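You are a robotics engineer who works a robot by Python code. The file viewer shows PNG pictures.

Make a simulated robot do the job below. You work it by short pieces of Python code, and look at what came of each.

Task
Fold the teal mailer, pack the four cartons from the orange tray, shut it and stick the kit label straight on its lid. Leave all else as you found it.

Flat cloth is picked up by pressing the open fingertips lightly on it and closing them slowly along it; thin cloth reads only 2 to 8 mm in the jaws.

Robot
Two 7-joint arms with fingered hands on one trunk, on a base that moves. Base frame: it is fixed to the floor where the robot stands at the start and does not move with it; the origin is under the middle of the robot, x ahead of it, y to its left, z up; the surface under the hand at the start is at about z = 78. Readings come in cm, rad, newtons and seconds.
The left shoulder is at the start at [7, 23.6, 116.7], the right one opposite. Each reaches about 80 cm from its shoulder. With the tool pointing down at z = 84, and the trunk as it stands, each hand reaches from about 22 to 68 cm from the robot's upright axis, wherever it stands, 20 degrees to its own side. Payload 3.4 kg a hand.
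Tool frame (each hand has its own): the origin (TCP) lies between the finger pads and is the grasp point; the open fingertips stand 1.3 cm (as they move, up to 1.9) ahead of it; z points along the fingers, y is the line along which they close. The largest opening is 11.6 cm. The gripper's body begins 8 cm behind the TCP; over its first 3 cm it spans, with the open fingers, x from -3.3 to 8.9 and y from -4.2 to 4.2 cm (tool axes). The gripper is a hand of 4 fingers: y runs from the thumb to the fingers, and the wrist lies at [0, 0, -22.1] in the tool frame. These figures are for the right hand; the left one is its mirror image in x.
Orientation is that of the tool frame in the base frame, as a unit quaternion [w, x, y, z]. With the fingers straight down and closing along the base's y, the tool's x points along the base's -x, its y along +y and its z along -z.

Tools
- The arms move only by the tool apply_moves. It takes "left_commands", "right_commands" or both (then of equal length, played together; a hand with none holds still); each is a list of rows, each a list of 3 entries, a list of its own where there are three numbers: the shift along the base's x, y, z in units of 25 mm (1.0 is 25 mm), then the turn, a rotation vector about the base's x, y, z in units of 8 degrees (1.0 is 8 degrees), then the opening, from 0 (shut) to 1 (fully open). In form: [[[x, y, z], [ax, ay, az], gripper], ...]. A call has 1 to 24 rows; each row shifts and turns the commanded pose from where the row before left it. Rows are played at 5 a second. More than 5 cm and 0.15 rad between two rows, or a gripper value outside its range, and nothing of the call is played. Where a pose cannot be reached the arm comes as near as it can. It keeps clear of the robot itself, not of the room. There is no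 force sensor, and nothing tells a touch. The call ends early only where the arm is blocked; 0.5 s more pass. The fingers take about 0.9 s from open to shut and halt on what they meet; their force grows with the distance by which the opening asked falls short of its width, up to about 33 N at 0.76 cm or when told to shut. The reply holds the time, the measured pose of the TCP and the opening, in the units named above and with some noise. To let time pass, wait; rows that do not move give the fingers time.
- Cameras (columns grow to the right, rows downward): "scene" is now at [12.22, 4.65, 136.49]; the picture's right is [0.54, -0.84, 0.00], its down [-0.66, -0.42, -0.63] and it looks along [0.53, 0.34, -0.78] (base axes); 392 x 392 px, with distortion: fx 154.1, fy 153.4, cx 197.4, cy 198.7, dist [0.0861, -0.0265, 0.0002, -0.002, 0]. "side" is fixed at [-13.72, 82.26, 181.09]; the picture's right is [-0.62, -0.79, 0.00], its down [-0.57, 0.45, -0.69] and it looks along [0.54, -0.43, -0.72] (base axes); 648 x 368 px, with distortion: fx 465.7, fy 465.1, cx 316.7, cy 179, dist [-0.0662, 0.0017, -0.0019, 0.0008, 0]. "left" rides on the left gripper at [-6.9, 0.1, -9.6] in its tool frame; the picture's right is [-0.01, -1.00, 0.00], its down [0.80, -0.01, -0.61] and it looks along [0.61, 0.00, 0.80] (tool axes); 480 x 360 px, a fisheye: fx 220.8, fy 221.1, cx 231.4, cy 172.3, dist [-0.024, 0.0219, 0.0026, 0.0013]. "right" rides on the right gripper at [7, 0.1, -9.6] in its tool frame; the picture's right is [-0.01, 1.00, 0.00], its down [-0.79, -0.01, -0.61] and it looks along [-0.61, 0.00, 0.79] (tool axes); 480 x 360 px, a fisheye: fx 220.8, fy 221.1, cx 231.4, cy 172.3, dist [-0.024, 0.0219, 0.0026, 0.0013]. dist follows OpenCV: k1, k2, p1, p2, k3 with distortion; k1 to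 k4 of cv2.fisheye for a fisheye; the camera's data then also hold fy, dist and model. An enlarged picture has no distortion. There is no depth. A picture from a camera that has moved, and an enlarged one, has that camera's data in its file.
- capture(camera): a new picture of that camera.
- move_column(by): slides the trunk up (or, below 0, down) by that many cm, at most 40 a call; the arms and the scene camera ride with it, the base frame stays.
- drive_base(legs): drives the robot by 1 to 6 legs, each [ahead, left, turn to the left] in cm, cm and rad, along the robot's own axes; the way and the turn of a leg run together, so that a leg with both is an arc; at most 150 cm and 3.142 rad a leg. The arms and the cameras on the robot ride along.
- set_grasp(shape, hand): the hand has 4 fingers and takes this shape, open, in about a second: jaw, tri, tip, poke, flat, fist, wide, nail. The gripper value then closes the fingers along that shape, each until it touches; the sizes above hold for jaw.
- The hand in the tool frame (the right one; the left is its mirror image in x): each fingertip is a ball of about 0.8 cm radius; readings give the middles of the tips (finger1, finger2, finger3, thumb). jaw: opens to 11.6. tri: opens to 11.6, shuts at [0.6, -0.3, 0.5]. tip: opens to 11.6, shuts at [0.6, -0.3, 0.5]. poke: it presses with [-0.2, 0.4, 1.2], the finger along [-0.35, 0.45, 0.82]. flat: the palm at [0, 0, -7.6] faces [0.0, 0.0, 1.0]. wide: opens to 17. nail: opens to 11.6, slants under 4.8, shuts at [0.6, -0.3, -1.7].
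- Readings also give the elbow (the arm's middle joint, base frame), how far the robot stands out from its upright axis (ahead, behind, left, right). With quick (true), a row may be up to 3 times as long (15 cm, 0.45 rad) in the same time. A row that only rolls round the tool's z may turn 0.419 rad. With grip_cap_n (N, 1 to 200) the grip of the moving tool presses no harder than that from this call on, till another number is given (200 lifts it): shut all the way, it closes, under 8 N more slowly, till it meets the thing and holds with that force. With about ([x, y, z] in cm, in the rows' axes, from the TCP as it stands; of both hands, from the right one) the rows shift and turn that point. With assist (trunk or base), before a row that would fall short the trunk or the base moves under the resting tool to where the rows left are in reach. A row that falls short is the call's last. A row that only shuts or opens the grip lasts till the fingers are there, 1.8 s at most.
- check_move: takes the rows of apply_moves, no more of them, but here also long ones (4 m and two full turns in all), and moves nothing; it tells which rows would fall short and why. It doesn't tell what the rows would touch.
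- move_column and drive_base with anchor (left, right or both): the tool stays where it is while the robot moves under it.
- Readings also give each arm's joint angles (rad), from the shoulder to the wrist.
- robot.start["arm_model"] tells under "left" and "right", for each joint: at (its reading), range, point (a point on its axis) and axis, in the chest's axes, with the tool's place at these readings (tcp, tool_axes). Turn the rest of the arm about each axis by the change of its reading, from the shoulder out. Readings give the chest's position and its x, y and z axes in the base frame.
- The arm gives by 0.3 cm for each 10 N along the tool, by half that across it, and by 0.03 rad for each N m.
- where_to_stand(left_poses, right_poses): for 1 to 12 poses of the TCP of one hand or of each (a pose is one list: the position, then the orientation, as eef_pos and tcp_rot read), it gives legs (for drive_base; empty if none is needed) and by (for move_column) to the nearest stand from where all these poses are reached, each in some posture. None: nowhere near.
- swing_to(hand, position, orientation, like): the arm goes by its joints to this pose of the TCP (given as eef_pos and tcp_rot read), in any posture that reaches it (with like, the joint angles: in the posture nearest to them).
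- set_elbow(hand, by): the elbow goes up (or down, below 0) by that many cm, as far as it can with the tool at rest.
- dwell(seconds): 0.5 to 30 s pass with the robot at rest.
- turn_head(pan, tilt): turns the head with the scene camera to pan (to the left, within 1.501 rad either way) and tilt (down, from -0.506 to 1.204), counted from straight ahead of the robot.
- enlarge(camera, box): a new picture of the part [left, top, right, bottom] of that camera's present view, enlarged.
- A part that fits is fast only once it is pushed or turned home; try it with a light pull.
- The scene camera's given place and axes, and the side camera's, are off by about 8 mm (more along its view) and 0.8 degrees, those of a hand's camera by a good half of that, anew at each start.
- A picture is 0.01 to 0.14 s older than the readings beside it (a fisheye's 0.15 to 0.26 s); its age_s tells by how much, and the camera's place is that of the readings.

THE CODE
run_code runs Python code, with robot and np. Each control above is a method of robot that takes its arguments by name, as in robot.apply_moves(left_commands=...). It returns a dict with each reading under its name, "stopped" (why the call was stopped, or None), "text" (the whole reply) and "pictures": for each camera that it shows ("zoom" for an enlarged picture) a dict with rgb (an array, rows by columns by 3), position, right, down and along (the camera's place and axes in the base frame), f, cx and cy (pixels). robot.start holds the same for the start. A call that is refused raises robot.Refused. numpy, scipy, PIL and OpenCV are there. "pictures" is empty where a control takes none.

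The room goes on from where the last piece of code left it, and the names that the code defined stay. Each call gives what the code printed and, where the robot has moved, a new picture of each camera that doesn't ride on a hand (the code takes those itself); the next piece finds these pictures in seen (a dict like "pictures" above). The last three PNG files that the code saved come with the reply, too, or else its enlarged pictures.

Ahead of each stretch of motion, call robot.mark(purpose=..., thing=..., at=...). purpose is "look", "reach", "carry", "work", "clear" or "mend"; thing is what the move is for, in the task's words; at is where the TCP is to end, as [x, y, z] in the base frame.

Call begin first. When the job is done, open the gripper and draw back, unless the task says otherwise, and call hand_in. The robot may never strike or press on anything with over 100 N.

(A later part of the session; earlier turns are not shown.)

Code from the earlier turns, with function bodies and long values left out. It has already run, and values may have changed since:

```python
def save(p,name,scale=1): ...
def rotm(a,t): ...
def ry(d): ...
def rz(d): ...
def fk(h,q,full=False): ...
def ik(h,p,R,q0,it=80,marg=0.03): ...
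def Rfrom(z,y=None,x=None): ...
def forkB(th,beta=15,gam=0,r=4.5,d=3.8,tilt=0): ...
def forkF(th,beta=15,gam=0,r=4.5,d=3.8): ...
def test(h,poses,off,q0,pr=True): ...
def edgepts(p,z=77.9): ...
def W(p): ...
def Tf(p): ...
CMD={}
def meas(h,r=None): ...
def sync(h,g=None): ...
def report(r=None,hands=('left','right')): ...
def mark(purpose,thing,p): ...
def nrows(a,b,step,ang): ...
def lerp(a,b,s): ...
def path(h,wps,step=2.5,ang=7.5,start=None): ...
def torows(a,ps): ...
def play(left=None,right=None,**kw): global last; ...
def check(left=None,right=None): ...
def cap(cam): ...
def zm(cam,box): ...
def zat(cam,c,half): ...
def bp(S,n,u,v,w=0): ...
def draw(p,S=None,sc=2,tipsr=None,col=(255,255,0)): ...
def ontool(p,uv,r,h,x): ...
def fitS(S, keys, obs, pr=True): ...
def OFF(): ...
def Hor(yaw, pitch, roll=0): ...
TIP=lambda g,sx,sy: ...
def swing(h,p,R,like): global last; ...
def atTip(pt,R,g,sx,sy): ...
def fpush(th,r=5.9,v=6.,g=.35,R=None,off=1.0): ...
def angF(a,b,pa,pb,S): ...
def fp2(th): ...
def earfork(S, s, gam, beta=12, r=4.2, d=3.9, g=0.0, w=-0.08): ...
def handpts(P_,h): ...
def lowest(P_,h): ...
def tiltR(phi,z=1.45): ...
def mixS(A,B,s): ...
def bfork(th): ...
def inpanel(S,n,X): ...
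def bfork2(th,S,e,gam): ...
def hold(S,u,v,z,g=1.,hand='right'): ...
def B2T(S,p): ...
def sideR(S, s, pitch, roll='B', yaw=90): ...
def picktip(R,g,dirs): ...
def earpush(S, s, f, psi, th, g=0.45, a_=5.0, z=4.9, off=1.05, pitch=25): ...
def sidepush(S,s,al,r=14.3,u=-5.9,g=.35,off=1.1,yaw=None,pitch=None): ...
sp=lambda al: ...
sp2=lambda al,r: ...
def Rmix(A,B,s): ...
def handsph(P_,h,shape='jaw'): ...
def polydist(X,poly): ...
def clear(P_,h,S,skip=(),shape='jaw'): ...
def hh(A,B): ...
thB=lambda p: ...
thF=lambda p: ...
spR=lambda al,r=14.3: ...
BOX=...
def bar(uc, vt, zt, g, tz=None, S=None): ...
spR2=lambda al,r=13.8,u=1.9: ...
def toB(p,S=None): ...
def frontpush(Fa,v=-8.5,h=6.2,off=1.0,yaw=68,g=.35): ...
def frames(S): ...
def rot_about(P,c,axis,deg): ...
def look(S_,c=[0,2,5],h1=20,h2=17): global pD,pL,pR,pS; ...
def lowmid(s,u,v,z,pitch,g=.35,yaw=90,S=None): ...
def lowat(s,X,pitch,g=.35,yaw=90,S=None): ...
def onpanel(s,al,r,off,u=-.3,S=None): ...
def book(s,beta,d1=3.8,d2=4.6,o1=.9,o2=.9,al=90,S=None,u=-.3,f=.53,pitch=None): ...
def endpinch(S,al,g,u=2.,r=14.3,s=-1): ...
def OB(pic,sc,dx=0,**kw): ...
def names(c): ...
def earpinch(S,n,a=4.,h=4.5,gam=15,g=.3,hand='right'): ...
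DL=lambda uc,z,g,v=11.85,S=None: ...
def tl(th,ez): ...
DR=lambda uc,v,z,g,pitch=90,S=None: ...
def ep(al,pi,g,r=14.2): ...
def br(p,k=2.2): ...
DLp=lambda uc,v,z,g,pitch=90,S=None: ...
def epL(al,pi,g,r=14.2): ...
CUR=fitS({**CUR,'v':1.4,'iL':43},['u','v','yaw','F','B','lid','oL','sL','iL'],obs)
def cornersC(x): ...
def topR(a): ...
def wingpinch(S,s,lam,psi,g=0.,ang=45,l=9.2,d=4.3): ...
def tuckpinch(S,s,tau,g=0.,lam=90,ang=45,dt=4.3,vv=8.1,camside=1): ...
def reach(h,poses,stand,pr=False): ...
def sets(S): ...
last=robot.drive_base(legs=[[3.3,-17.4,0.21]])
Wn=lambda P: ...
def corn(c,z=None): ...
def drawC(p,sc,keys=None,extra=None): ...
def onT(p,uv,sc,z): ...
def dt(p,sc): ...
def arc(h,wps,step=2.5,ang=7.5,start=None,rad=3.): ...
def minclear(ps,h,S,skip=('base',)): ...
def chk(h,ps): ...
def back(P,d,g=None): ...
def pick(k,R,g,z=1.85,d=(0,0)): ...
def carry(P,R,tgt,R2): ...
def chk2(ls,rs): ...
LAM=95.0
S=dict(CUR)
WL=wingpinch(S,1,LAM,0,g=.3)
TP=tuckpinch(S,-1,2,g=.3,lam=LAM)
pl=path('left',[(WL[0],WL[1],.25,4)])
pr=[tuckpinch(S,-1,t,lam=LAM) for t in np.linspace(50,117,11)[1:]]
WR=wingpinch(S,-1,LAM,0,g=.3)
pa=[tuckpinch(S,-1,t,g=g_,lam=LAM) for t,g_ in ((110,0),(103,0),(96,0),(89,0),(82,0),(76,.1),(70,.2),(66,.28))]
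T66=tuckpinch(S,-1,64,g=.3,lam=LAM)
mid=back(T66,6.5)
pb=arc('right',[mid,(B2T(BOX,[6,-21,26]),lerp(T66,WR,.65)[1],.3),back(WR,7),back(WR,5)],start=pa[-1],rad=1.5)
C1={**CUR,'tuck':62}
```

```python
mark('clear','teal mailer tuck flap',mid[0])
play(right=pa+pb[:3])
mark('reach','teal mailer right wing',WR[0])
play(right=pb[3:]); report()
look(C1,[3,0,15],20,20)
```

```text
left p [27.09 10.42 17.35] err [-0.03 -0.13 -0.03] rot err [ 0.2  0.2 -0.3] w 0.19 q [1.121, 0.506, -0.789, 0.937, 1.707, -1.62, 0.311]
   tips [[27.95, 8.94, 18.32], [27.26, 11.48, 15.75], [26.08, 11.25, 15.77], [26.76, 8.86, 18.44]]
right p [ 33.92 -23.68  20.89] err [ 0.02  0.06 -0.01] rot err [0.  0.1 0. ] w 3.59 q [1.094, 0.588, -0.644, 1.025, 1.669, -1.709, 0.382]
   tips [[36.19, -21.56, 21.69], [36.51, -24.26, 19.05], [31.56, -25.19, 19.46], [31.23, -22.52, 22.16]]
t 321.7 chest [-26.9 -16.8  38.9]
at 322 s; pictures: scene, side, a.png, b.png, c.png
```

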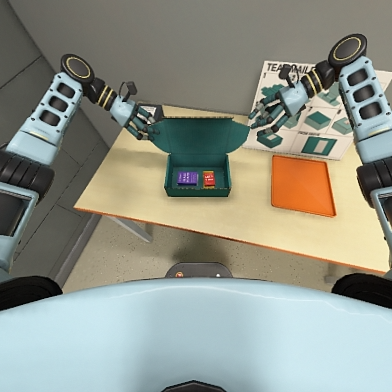

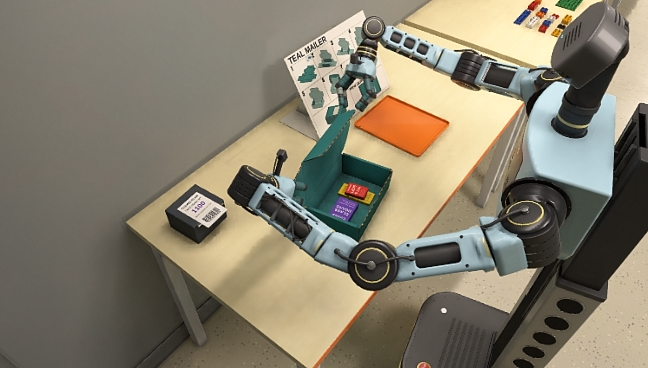

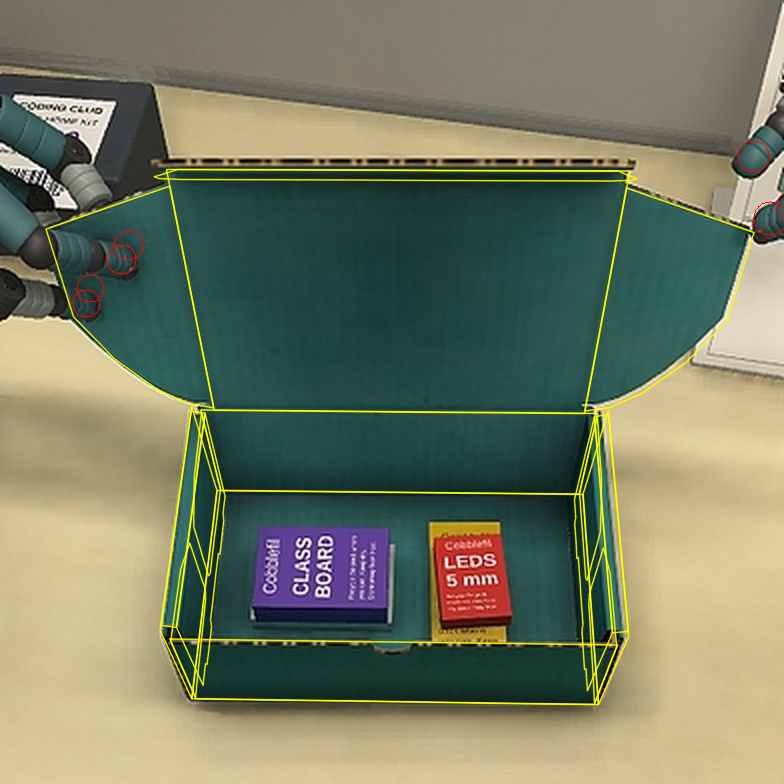

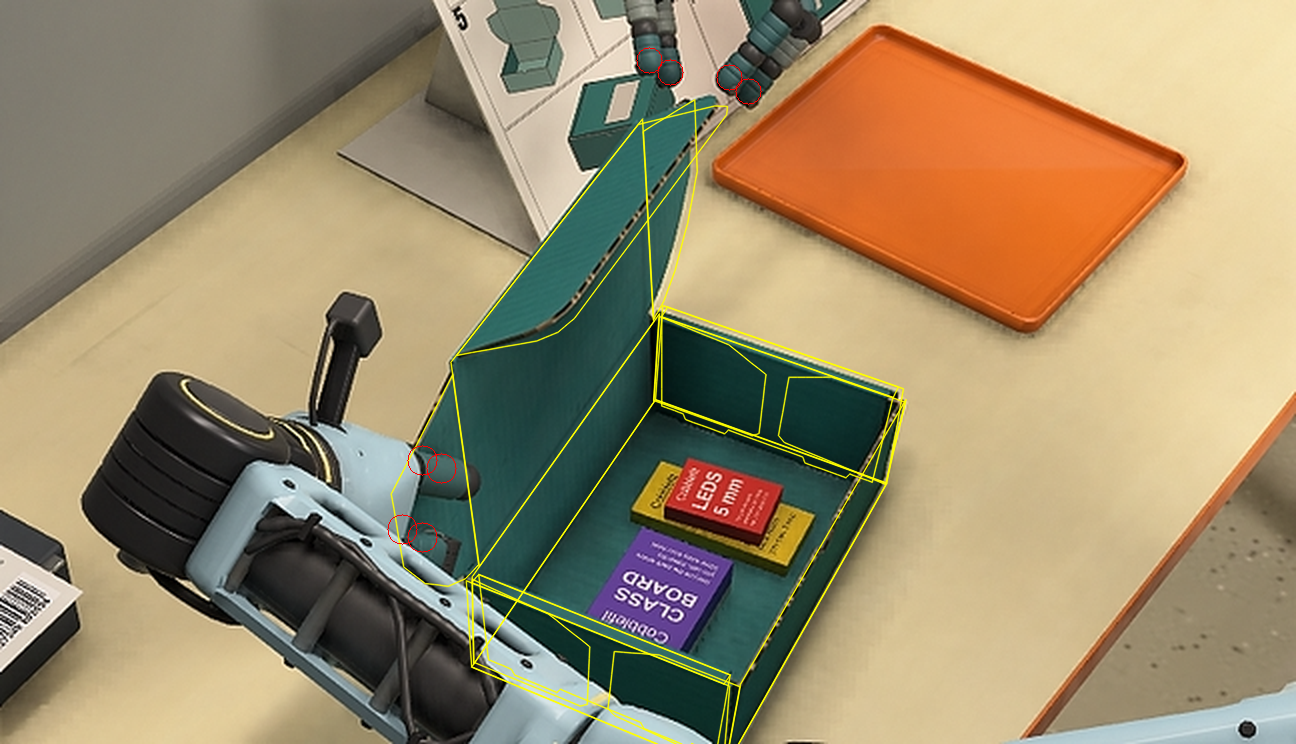

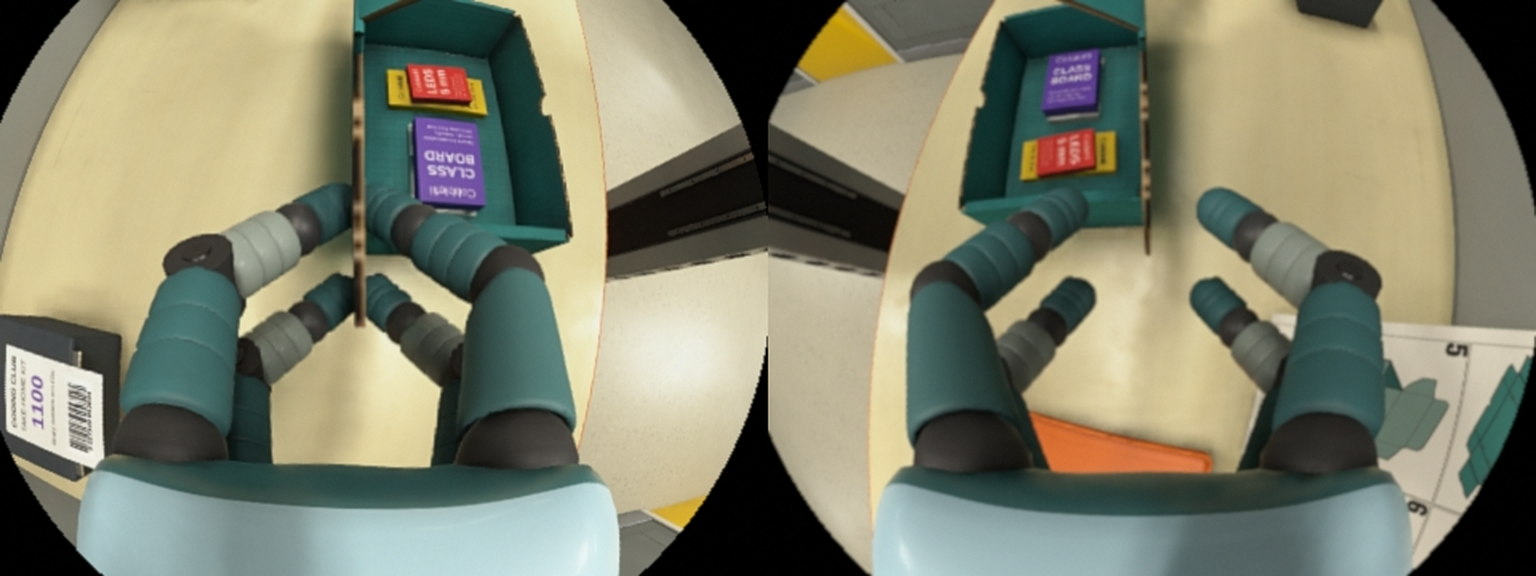

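```python
C1['tuck']=55
play(right=path('right',[(WR[0],WR[1],.25,3)]))
play(right=path('right',[(None,None,0,1)]))
mark('work','teal mailer lid wings',wingpinch(S,-1,LAM,96)[0])
ps_=np.linspace(0,96,16)[1:]
play(left=[wingpinch(S,1,LAM,a) for a in ps_],right=[wingpinch(S,-1,LAM,a) for a in ps_]); report()
C1.update(wL=93,wR=93)
look(C1,[2,0,13],17,17)
```

```text
left p [23.52  4.62 17.86] err [ 0.04 -0.05  0.07] rot err [ 0.2  0.2 -0.2] w 0.16 q [0.885, 0.508, -0.981, 2.009, 0.407, -1.721, 2.669]
   tips [[25.0, 5.56, 18.75], [22.27, 4.81, 16.39], [22.49, 3.72, 16.4], [25.33, 4.43, 18.91]]
right p [ 27.4  -16.17  17.65] err [-0.02  0.01 -0.14] rot err [-0.2 -0.2 -0.1] w 0.0 q [0.81, 0.464, -0.916, 2.026, 0.318, -1.782, 2.653]
   tips [[29.24, -16.62, 18.56], [26.22, -16.9, 16.11], [26.12, -15.85, 16.24], [29.13, -15.49, 18.63]]
t 328.1 chest [-26.8 -16.8  38.8]
at 328 s; pictures: scene, side, a.png, b.png, c.png
```

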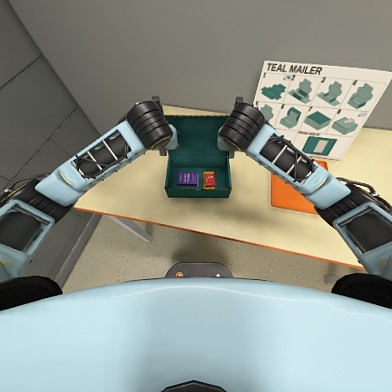

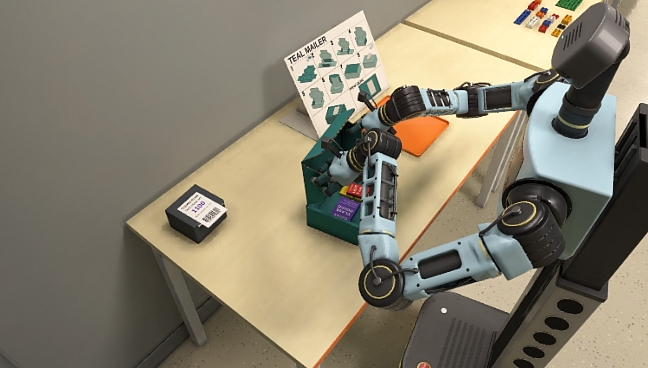

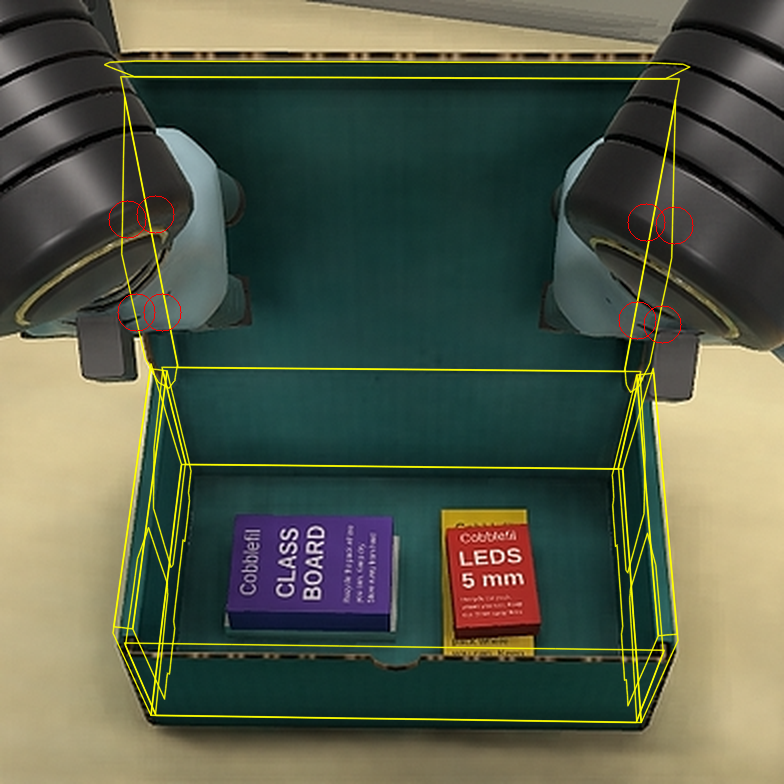

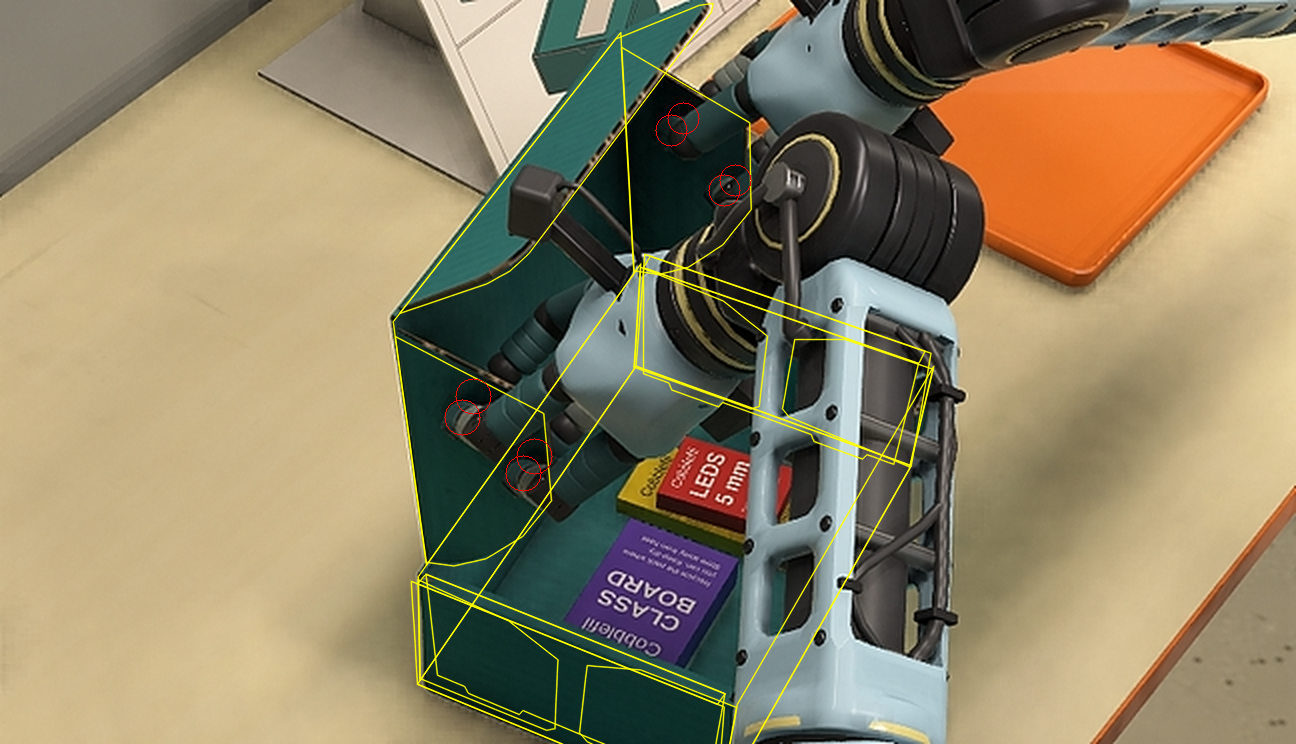

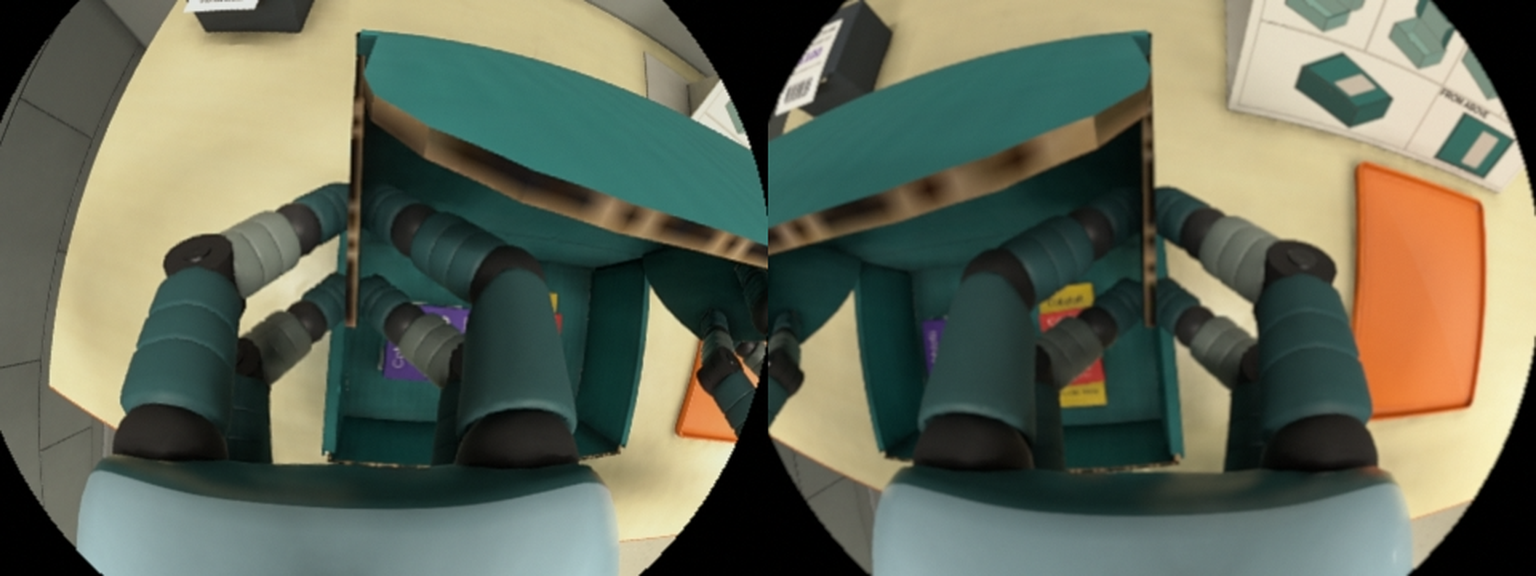

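```python
def Sat(lam,pull=5.):
    f=(LAM-lam)/(LAM-48); d=rz(S['yaw'])@np.array([-pull*f,0,0])
    return {**S,'u':S['u']+d[0],'v':S['v']+d[1],'z':.25+.08*min(1,f*3)}
lams=np.linspace(LAM,48,13)[1:]
LL=[wingpinch(Sat(l),1,l,np.interp(l,[48,70,95],[94,96,96])) for l in lams]; RR=[wingpinch(Sat(l),-1,l,np.interp(l,[48,70,95],[94,96,96])) for l in lams]
check(left=LL,right=RR)
def lidbook(S,lam,tau,s1=13.,d2=4.2,v=-1.,o1=.92,o2=.92,camleft=True):
    Q={**S,'z':.25,'B':90,'lid':90-lam,'tuck':tau}
    A=bp(Q,'lid',15.42+s1,v,-o1); B_=bp(Q,'tuck',30.4+d2,v,-o2)
    y=(A-B_)/np.linalg.norm(A-B_); x=rz(S['yaw'])@np.array([0,1.,0]); z=np.cross(x,y)
    if not camleft: x,y=-x,-y
    R=np.c_[x,y,z]; return [(A+B_)/2-.5*z,R,float((np.linalg.norm(A-B_)/2-.8)/5.8)]
def stoppose(S,gap=.2,lean=25,g=.5,zc=4.2,vc=.5,camfar=True):
    z=np.array([0,-np.sin(np.radians(lean)),-np.cos(np.radians(lean))]); R=rz(S['yaw'])@Rfrom(z,x=[-1 if camfar else 1,0,0])
    return [B2T(S,[7.93+gap+.85+1.9,vc,zc])-.5*R[:,2],R,g]
SE=Sat(48); SE['z']=.25
print(SE['u'],SE['v'])
for lam,tau in ((48,55),(35,60),(35,108),(27,110),(19,108)):
    P=lidbook(SE,lam,tau); Q={**SE,'B':90,'lid':90-lam,'tuck':tau,'wL':90,'wR':90}
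    print(lam,tau,toB(P[0],SE).round(1),round(P[2],2),'elev',np.degrees(np.arctan2(-P[1][2,2],(rz(-SE['yaw'])@P[1][:,2])[0])).round(0),clear(P,'right',Q,('lid','tuck')),hh(stoppose(SE),P),hh(LL[-1],P),clear(stoppose(SE),'left',Q,('B','base')))
```

```text
every row is in reach
left fingertips at the last pose, as now bent (base frame): [[40.1, 28.4, 91.7], [40.0, 28.2, 87.9], [40.4, 27.1, 88.0], [40.6, 27.3, 91.8]]
right fingertips at the last pose, as now bent (base frame): [[49.6, 7.7, 91.6], [49.2, 7.8, 87.8], [48.7, 8.7, 87.9], [49.1, 8.8, 91.7]]
16.586936017281925 -7.428333076927886
48 55 [-3.3 -1.  19.3] 0.41 elev 101.0 (7.3, 'wR', 'tip') (5.7, 'box', 'fin') (5.8, 'pip', 'tip') (0.2, 'lid', 'prox')
35 60 [-5.5 -1.  16.3] 0.41 elev 85.0 (6.7, 'F', 'tip') (7.3, 'box', 'fin') (4.6, 'pip', 'tip') (0.2, 'lid', 'prox')
35 108 [-4.8 -1.  14.8] 0.33 elev 52.0 (4.2, 'F', 'tip') (7.7, 'box', 'tip') (1.7, 'cam', 'cam') (0.2, 'lid', 'prox')
27 110 [-5.5 -1.  12.9] 0.32 elev 42.0 (2.1, 'F', 'tip') (8.8, 'box', 'tip') (1.1, 'cam', 'cam') (0.2, 'lid', 'prox')
19 108 [-6.2 -1.  11.1] 0.33 elev 36.0 (0.2, 'F', 'tip') (9.9, 'box', 'tip') (-0.5, 'body', 'cam') (0.2, 'lid', 'prox')
at 328 s; pictures: scene, side
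```

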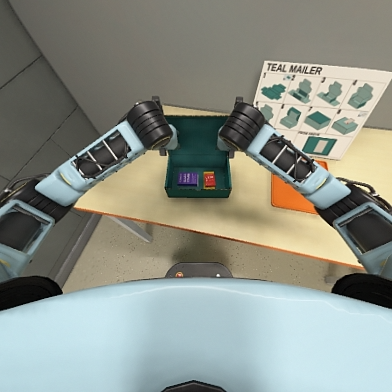

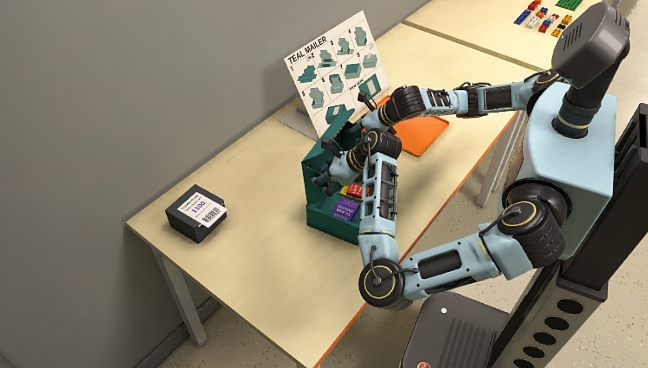

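```python
mark('work','teal mailer lid',RR[-1][0])
play(left=LL[:7],right=RR[:7]); report()
l=lams[6]; C2={**C1,**{k:Sat(l)[k] for k in ('u','v')},'lid':90-l-.5}; BOX.update(u=C2['u'],v=C2['v'])
look(C2,[2,0,10],15,15)
```

```text
left p [16.52  3.41 15.17] err [-0.01  0.03  0.16] rot err [ 0.4  0.4 -0. ] w 0.16 q [0.492, 0.667, -1.194, 2.314, -0.435, -1.532, 2.915]
   tips [[17.43, 4.23, 16.71], [16.07, 3.75, 13.32], [16.28, 2.67, 13.33], [17.68, 3.08, 16.9]]
right p [ 20.29 -17.46  15.14] err [-0.2   0.06  0.13] rot err [-0.3  0.  -0.2] w 0.0 q [0.429, 0.62, -1.162, 2.313, -0.501, -1.581, 2.892]
   tips [[21.53, -18.01, 16.74], [19.95, -18.03, 13.18], [19.72, -16.89, 13.24], [21.37, -16.89, 16.85]]
t 330.8 chest [-27.  -16.8  38.9]
at 331 s; pictures: scene, side, a.png, b.png, c.png
```

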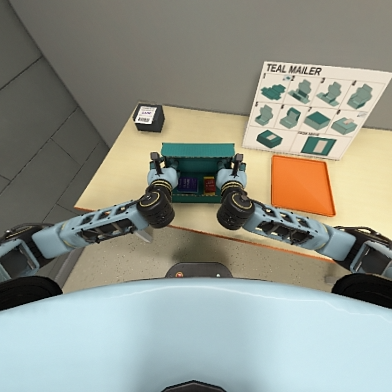

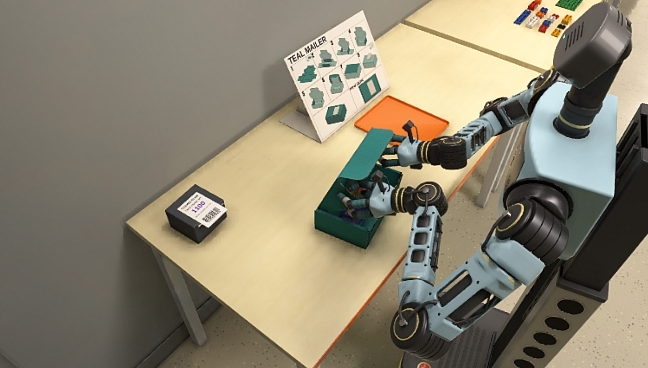

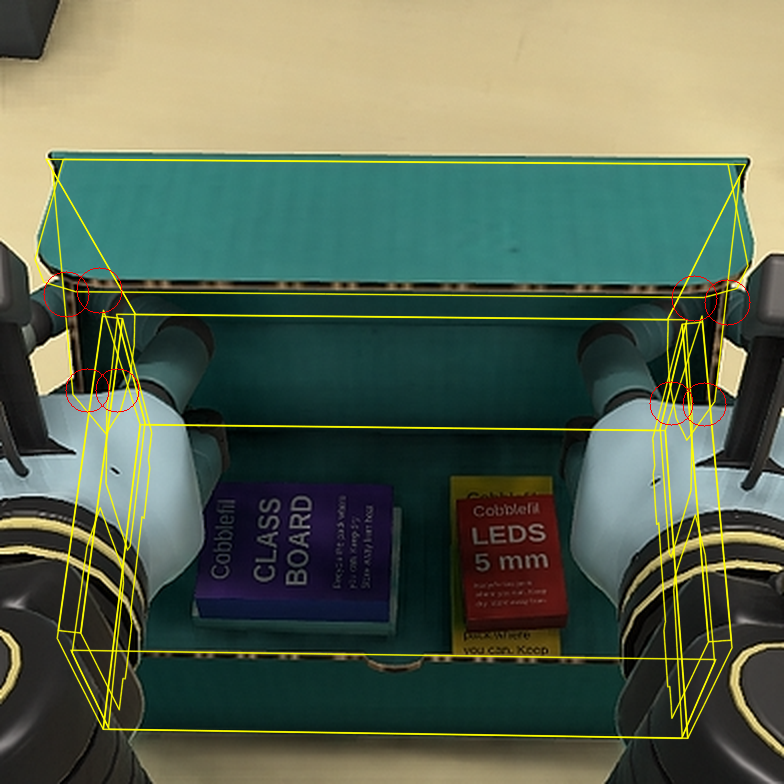

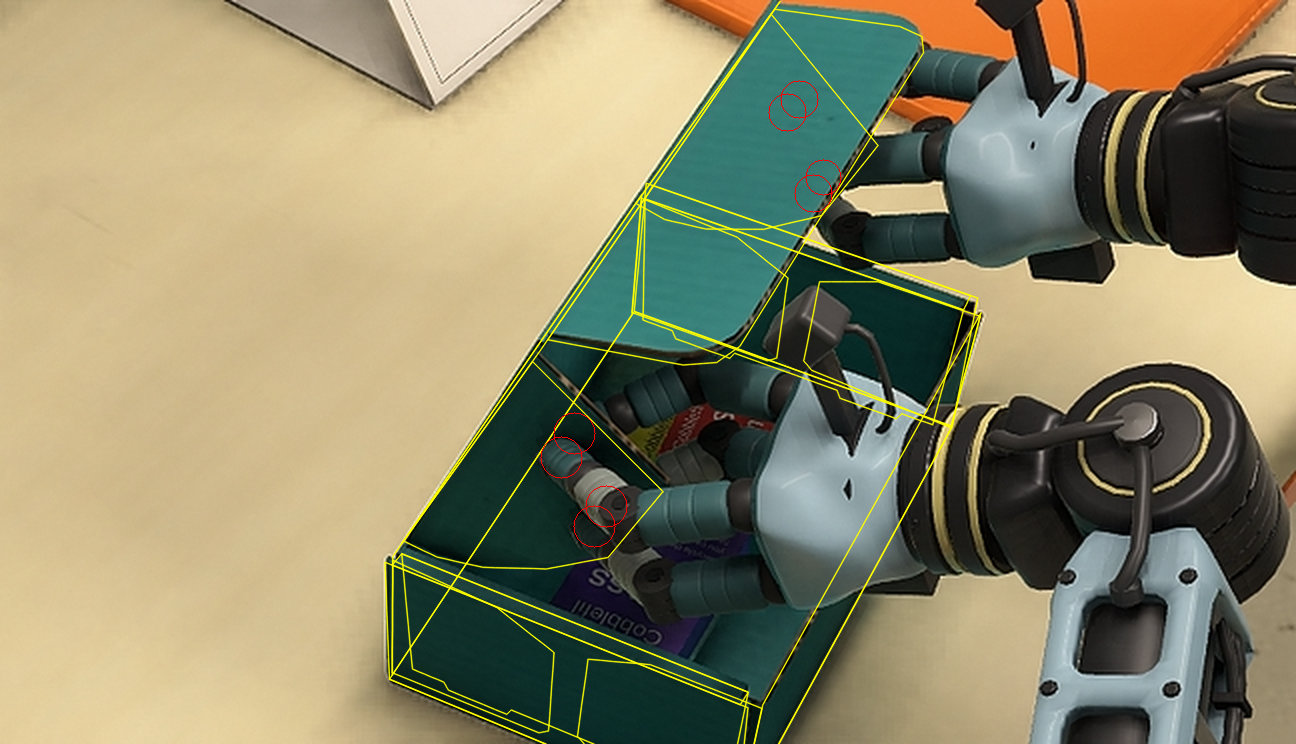

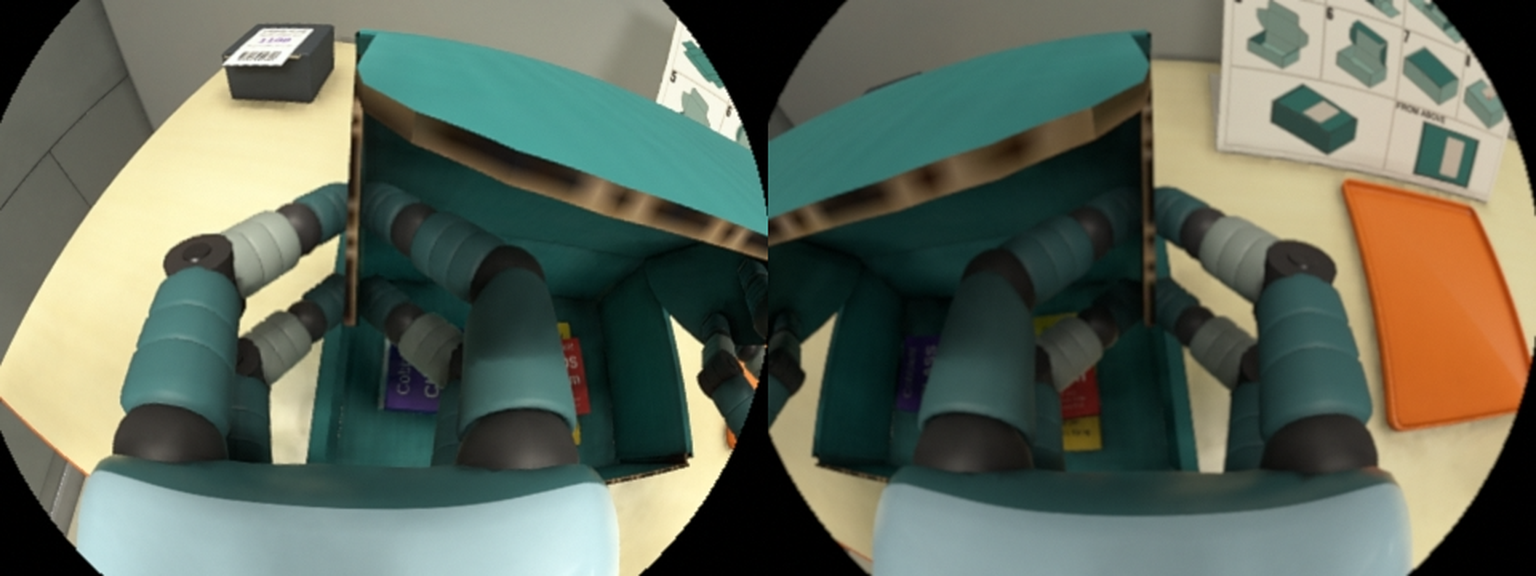

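```python
z1=zat('left',B2T(BOX,[3,-11,9]),5); z2=zat('right',B2T(BOX,[3,11,9]),5); z3=zat('side',B2T(BOX,[4,11,9]),5)
save(np.concatenate([br(z1),br(z2)],1),'a.png',1.6); save(br(z3),'b.png',2)
```

```text
at 331 s; pictures: a.png, b.png
```

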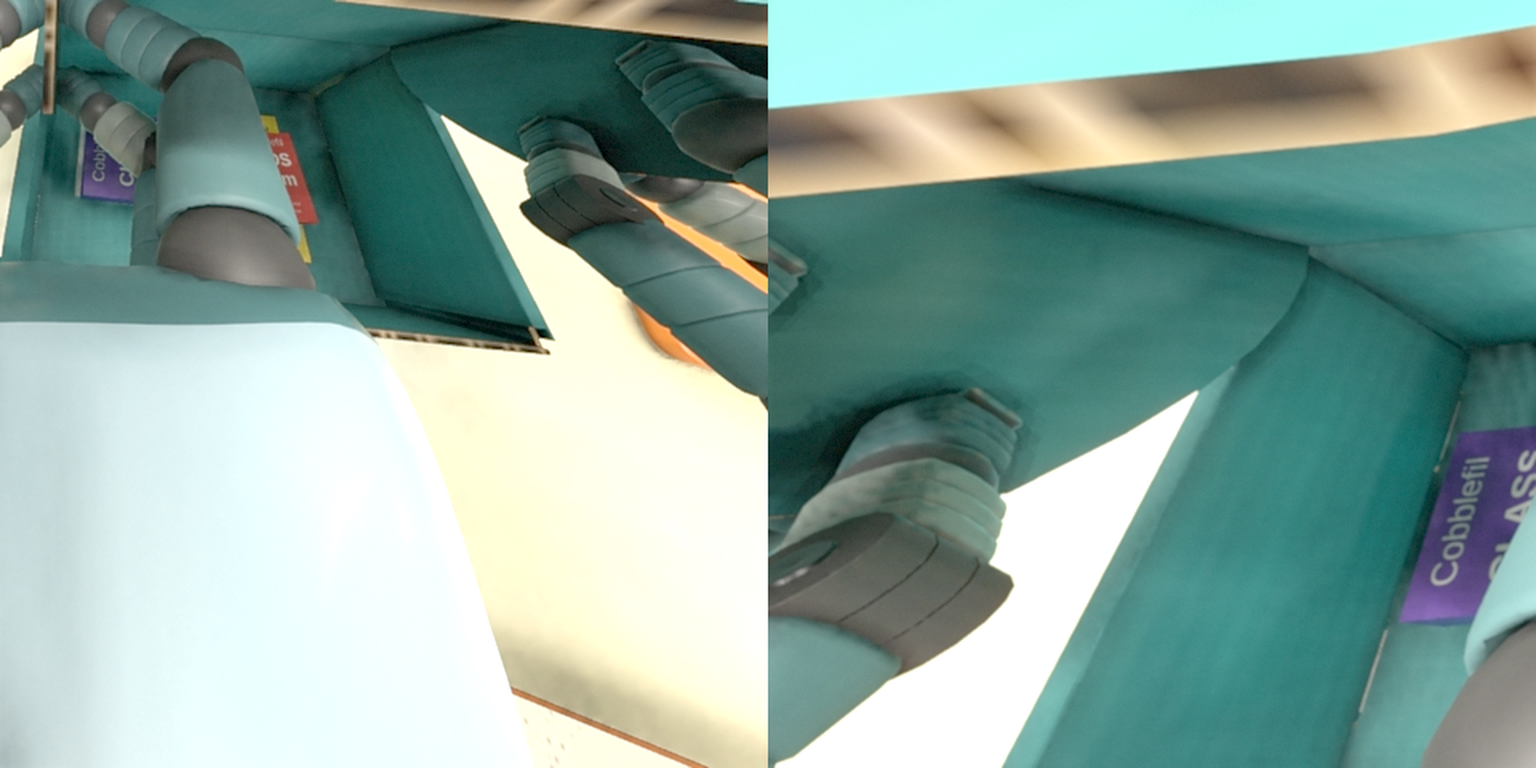

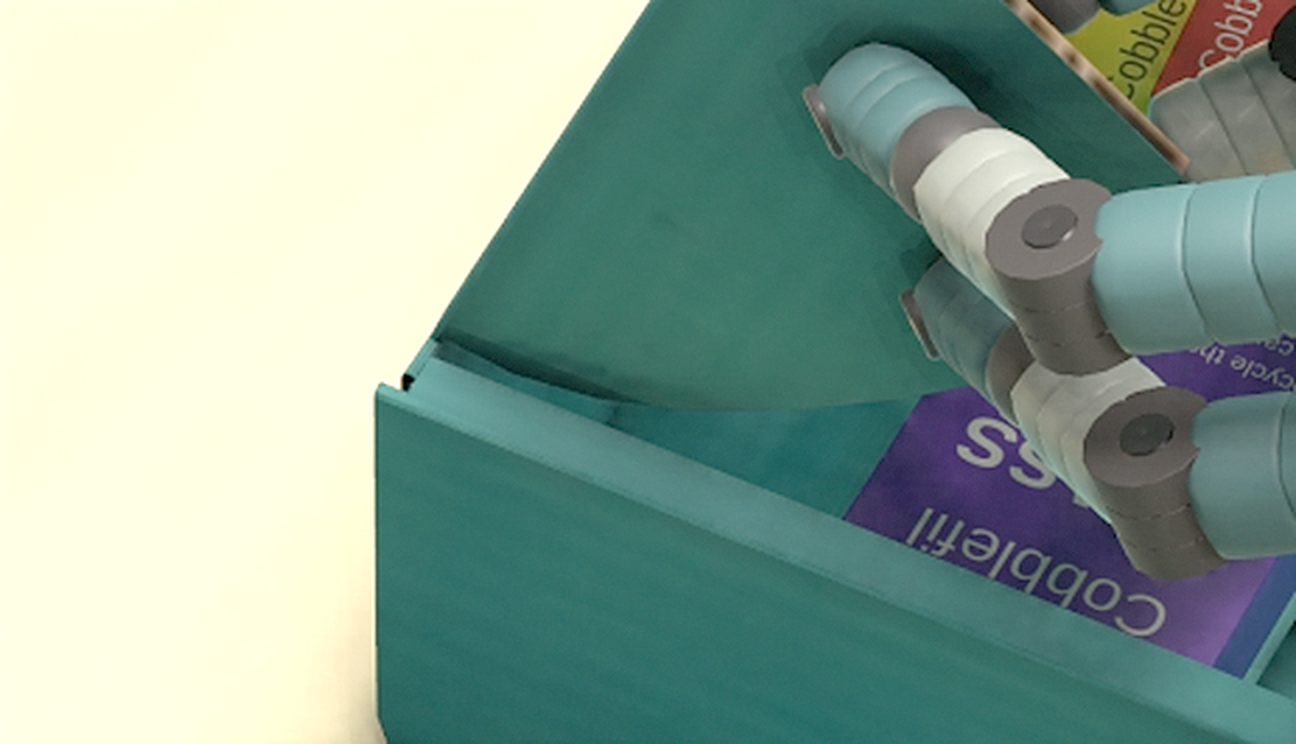

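```python
check(left=LL[7:],right=RR[7:])
play(left=LL[7:],right=RR[7:]); report()
C2.update(u=SE['u'],v=SE['v'],lid=90-48-.5,wL=91,wR=91); BOX.update(u=SE['u'],v=SE['v'])
look(C2,[0,0,10],15,15)
```

```text
every row is in reach
left fingertips at the last pose, as now bent (base frame): [[40.1, 28.4, 91.7], [40.0, 28.2, 87.9], [40.4, 27.1, 88.0], [40.6, 27.3, 91.8]]
right fingertips at the last pose, as now bent (base frame): [[49.6, 7.7, 91.6], [49.2, 7.8, 87.8], [48.7, 8.8, 87.9], [49.1, 8.8, 91.7]]
left p [12.51  2.61 12.18] err [-0.07 -0.17  0.24] rot err [ 0.4  0.4 -0.3] w 0.11 q [-0.435, 0.307, -0.658, 2.175, -1.44, -0.744, 3.0]
   tips [[12.88, 3.27, 13.99], [12.69, 3.1, 10.32], [12.86, 2.01, 10.31], [13.02, 2.1, 14.16]]
right p [ 16.45 -18.3   12.16] err [-0.13  0.09  0.22] rot err [-0.1  1.3  0.2] w 0.0 q [-0.342, 0.379, -0.775, 2.175, -1.389, -0.935, 3.009]
   tips [[17.09, -19.01, 13.92], [16.76, -18.78, 10.17], [16.48, -17.65, 10.2], [16.93, -17.81, 14.15]]
t 332.5 chest [-27.1 -16.9  39. ]
at 332 s; pictures: scene, side, a.png, b.png, c.png
```

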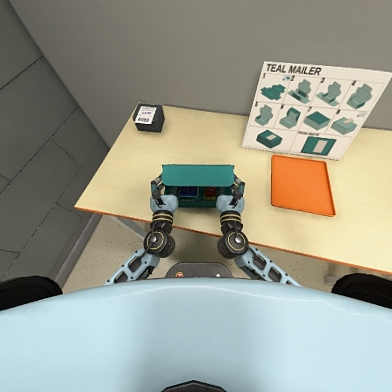

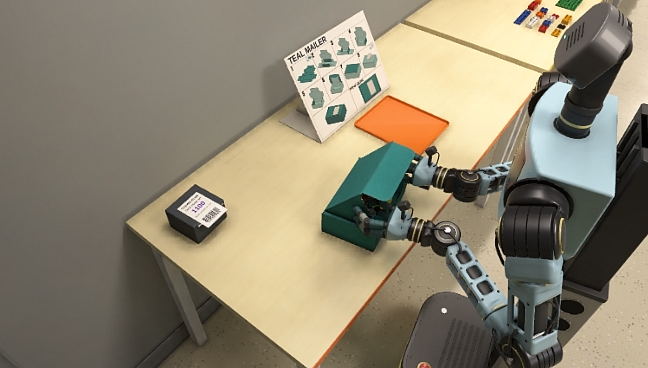

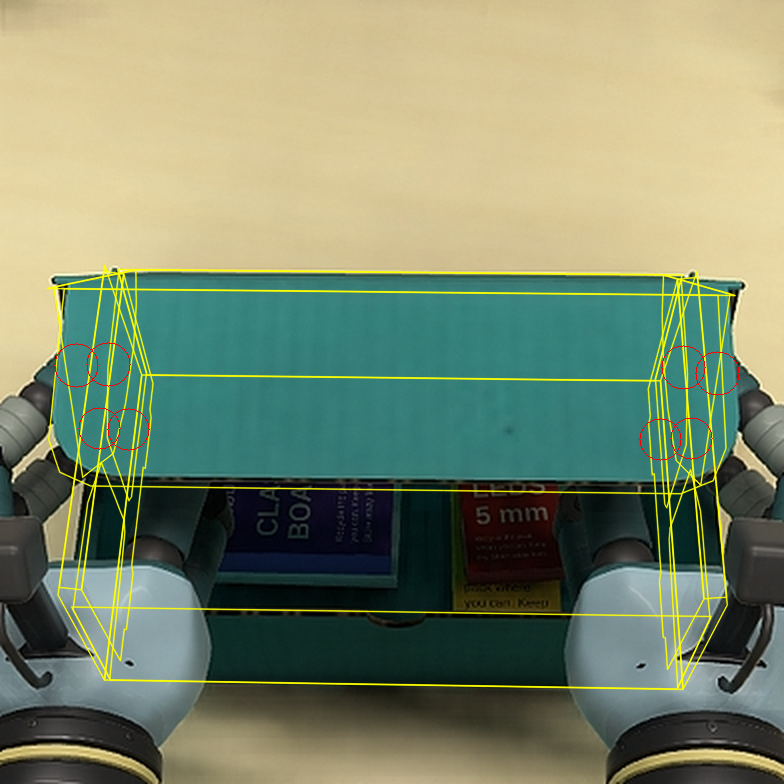

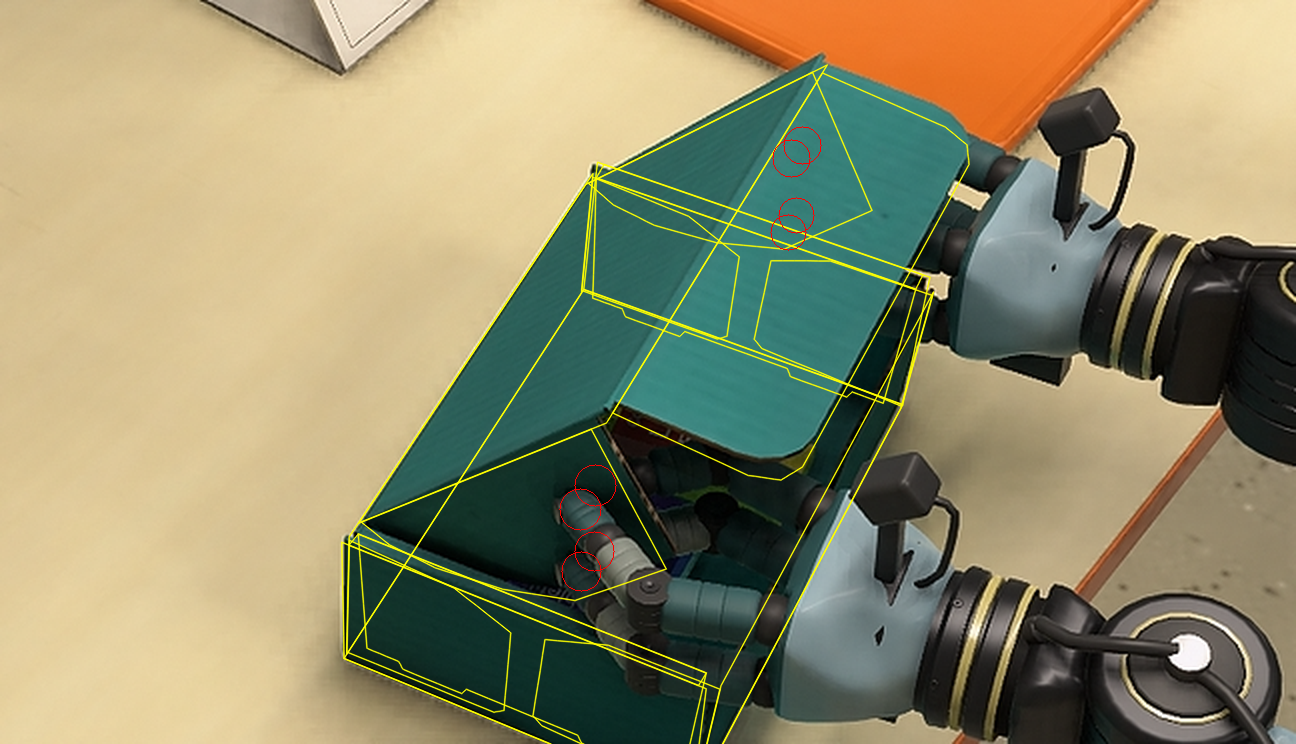

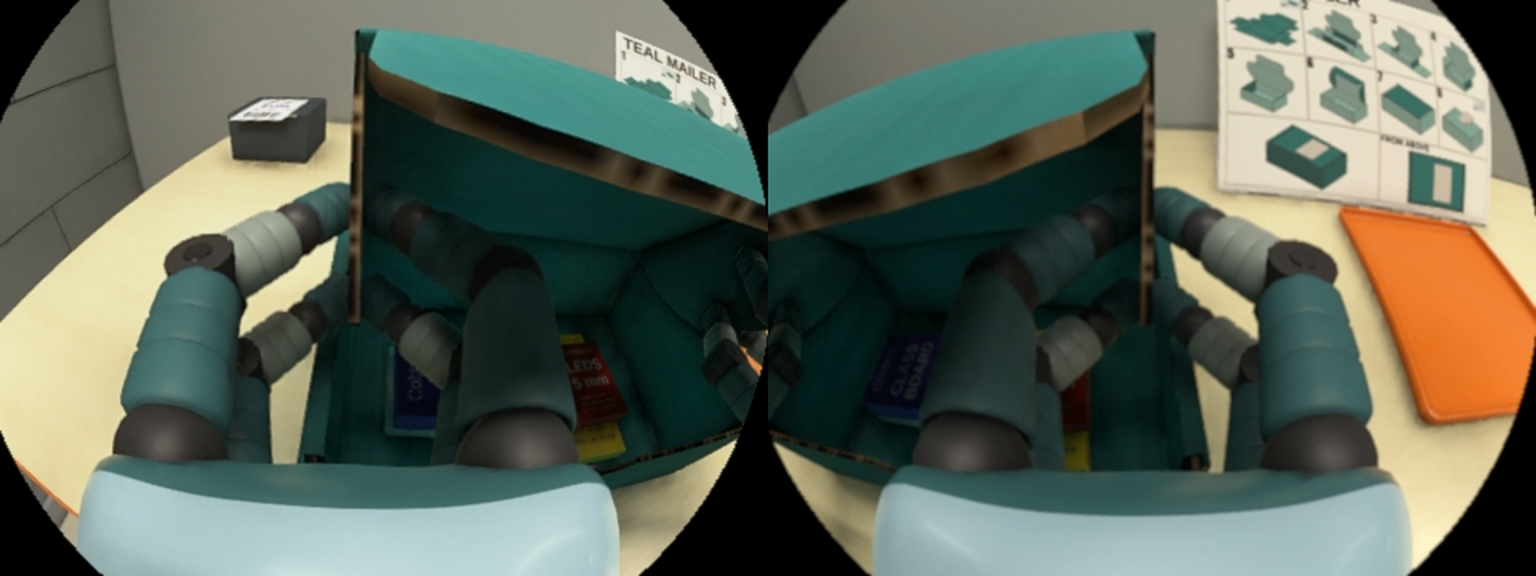

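```python
print([k for k in last if 'elbow' in k], Tf(last['left_elbow']).round(1), Tf(last['right_elbow']).round(1))
C2.update(lid=90-49.5-.5,tuck=52)
R0=CMD['right']; ev=rz(BOX['yaw'])@np.array([0,1.,0])
def pit(R,a): return rotm(ev,np.radians(a))@R
B0=lidbook(SE,49.5,52,s1=13.,d2=4.2)
r1=path('right',[(None,None,.2,2)])
Rm_=pit(R0[1],40)
r2=arc('right',[(B2T(BOX,[-7.5,-11.6,12.7]),pit(R0[1],8),.2),(B2T(BOX,[-12,-12.5,16.5]),pit(R0[1],35),.25),(B2T(BOX,[-12,-10,23.5]),lerp([0*ev,pit(R0[1],35),0],B0,.4)[1],.35),(B2T(BOX,[-6,-3,24]),lerp([0*ev,pit(R0[1],35),0],B0,.85)[1],B0[2]),back(B0,2)],start=r1[-1],rad=1.5)
print(len(r2),[clear(P,'right',C2) for P in r2],min(hh(CMD['left'],P) for P in r2))
rs=r2[1::2]+[B0]+[lidbook(SE,l,t) for l,t in ((42,56),(35,60))]
print(chk('right',rs))
```

```text
['left_elbow', 'right_elbow'] [-35.3  12.   13.9] [-20.5 -48.2  13.7]
21 [(0.8, 'wR', 'tip'), (1.3, 'wR', 'tip'), (2.2, 'tuck', 'fin'), (1.4, 'tuck', 'fin'), (1.1, 'tuck', 'fin'), (1.1, 'tuck', 'tip'), (0.7, 'tuck', 'tip'), (0.9, 'tuck', 'tip'), (1.7, 'tuck', 'tip'), (2.6, 'tuck', 'tip'), (3.5, 'tuck', 'tip'), (4.1, 'tuck', 'tip'), (3.5, 'tuck', 'tip'), (2.8, 'tuck', 'tip'), (2.7, 'tuck', 'tip'), (2.7, 'tuck', 'tip'), (2.7, 'tuck', 'tip'), (2.7, 'tuck', 'tip'), (2.3, 'tuck', 'tip'), (1.3, 'tuck', 'tip'), (1.5, 'lid', 'tip')] (7.6, 'pip', 'tip')
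right hand would fall short: row 2, 3, 4, 5, 6, 7, 8, 9, 10, 11, 12, 13 (row 2: joint 4 at its end (1 is at the shoulder); short by 1.7 cm and 0.122 rad; another posture of the arm reaches the last pose; with assist the robot look
at 332 s; pictures: scene, side
```

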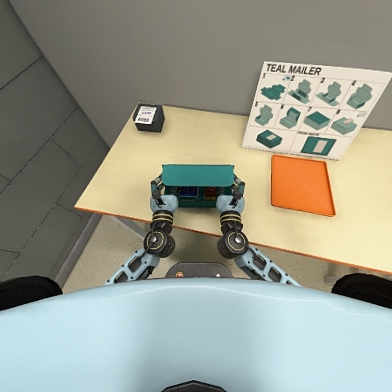

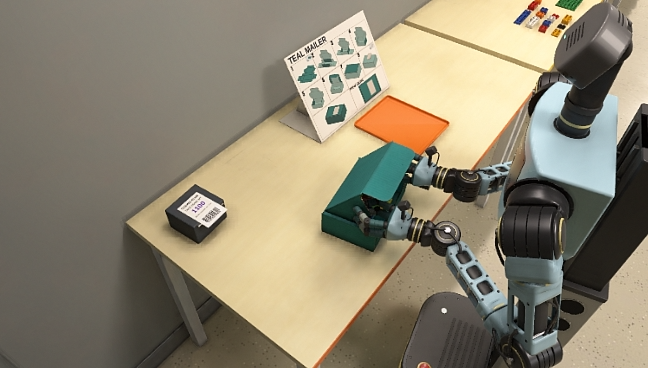

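```python
def Rl(Ra,Rb_,s): return lerp([np.zeros(3),Ra,0],[np.zeros(3),Rb_,0],s)[1]
Rm_=pit(R0[1],40)
r2=arc('right',[(B2T(BOX,[-7.6,-11.4,12.6]),R0[1],.2),(B2T(BOX,[-7.6,-17.5,13.5]),pit(R0[1],8),.2),(B2T(BOX,[-4.5,-18,20]),Rm_,.3),(B2T(BOX,[-3.5,-12,25]),Rl(Rm_,B0[1],.55),B0[2]),(B2T(BOX,[-3,-3,23.5]),B0[1],B0[2]),back(B0,2)],start=r1[-1],rad=1.2)
print(len(r2),[clear(P,'right',C2) for P in r2],min(hh(CMD['left'],P) for P in r2))
rs=r2[:]+[B0]
r=robot.check_move(right_commands=torows(CMD['right'],rs[:24])); print(r['text'][:500])
rs=r2[1::2]+[B0]+[lidbook(SE,l,t) for l,t in ((42,56),(35,60))]
print(chk('right',rs))
```

```text
25 [(0.9, 'wR', 'tip'), (1.5, 'wR', 'tip'), (1.6, 'wR', 'tip'), (2.5, 'sR', 'tip'), (3.2, 'tuck', 'pip'), (2.3, 'tuck', 'pip'), (2.2, 'tuck', 'pip'), (2.2, 'tuck', 'pip'), (2.5, 'tuck', 'pip'), (2.7, 'tuck', 'fin'), (2.5, 'tuck', 'fin'), (2.2, 'tuck', 'tip'), (2.0, 'tuck', 'tip'), (2.1, 'tuck', 'tip'), (2.4, 'tuck', 'tip'), (3.0, 'tuck', 'tip'), (3.6, 'tuck', 'tip'), (3.7, 'tuck', 'tip'), (3.6, 'lid', 'tip'), (3.2, 'lid', 'tip'), (3.0, 'tuck', 'tip'), (2.8, 'tuck', 'tip'), (2.6, 'lid', 'tip'), (2.3, 'lid', 'tip'), (1.5, 'lid', 'tip')] (7.6, 'pip', 'tip')
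right hand would fall short: row 2, 6, 7, 8, 9, 10, 11, 12, 13, 14, 15, 16, 17, 18, 19, 20, 21, 22, 23 (row 2: joint 7 at its end (1 is at the shoulder); short by 1.9 cm and 0.0 rad; another posture of the arm reaches the last pose; with assist the robot looks for a place from which the rows are in reach)
right fingertips at the last pose, as now bent (base frame): [[44.6, 17.1, 100.6], [46.1, 13.7, 100.7], [45.1, 13.2, 101.1], [43.5, 16.6, 100.9]]
right hand would fall short: row 1, 3, 4, 5, 6, 7, 8, 9, 10, 11, 12, 13, 14, 15 (row 1: joint 7 at its end (1 is at the shoulder); short by 2.6 cm and 0.0 rad; another posture of the arm reaches the last pose; with assist the robo
at 332 s; pictures: scene, side
```

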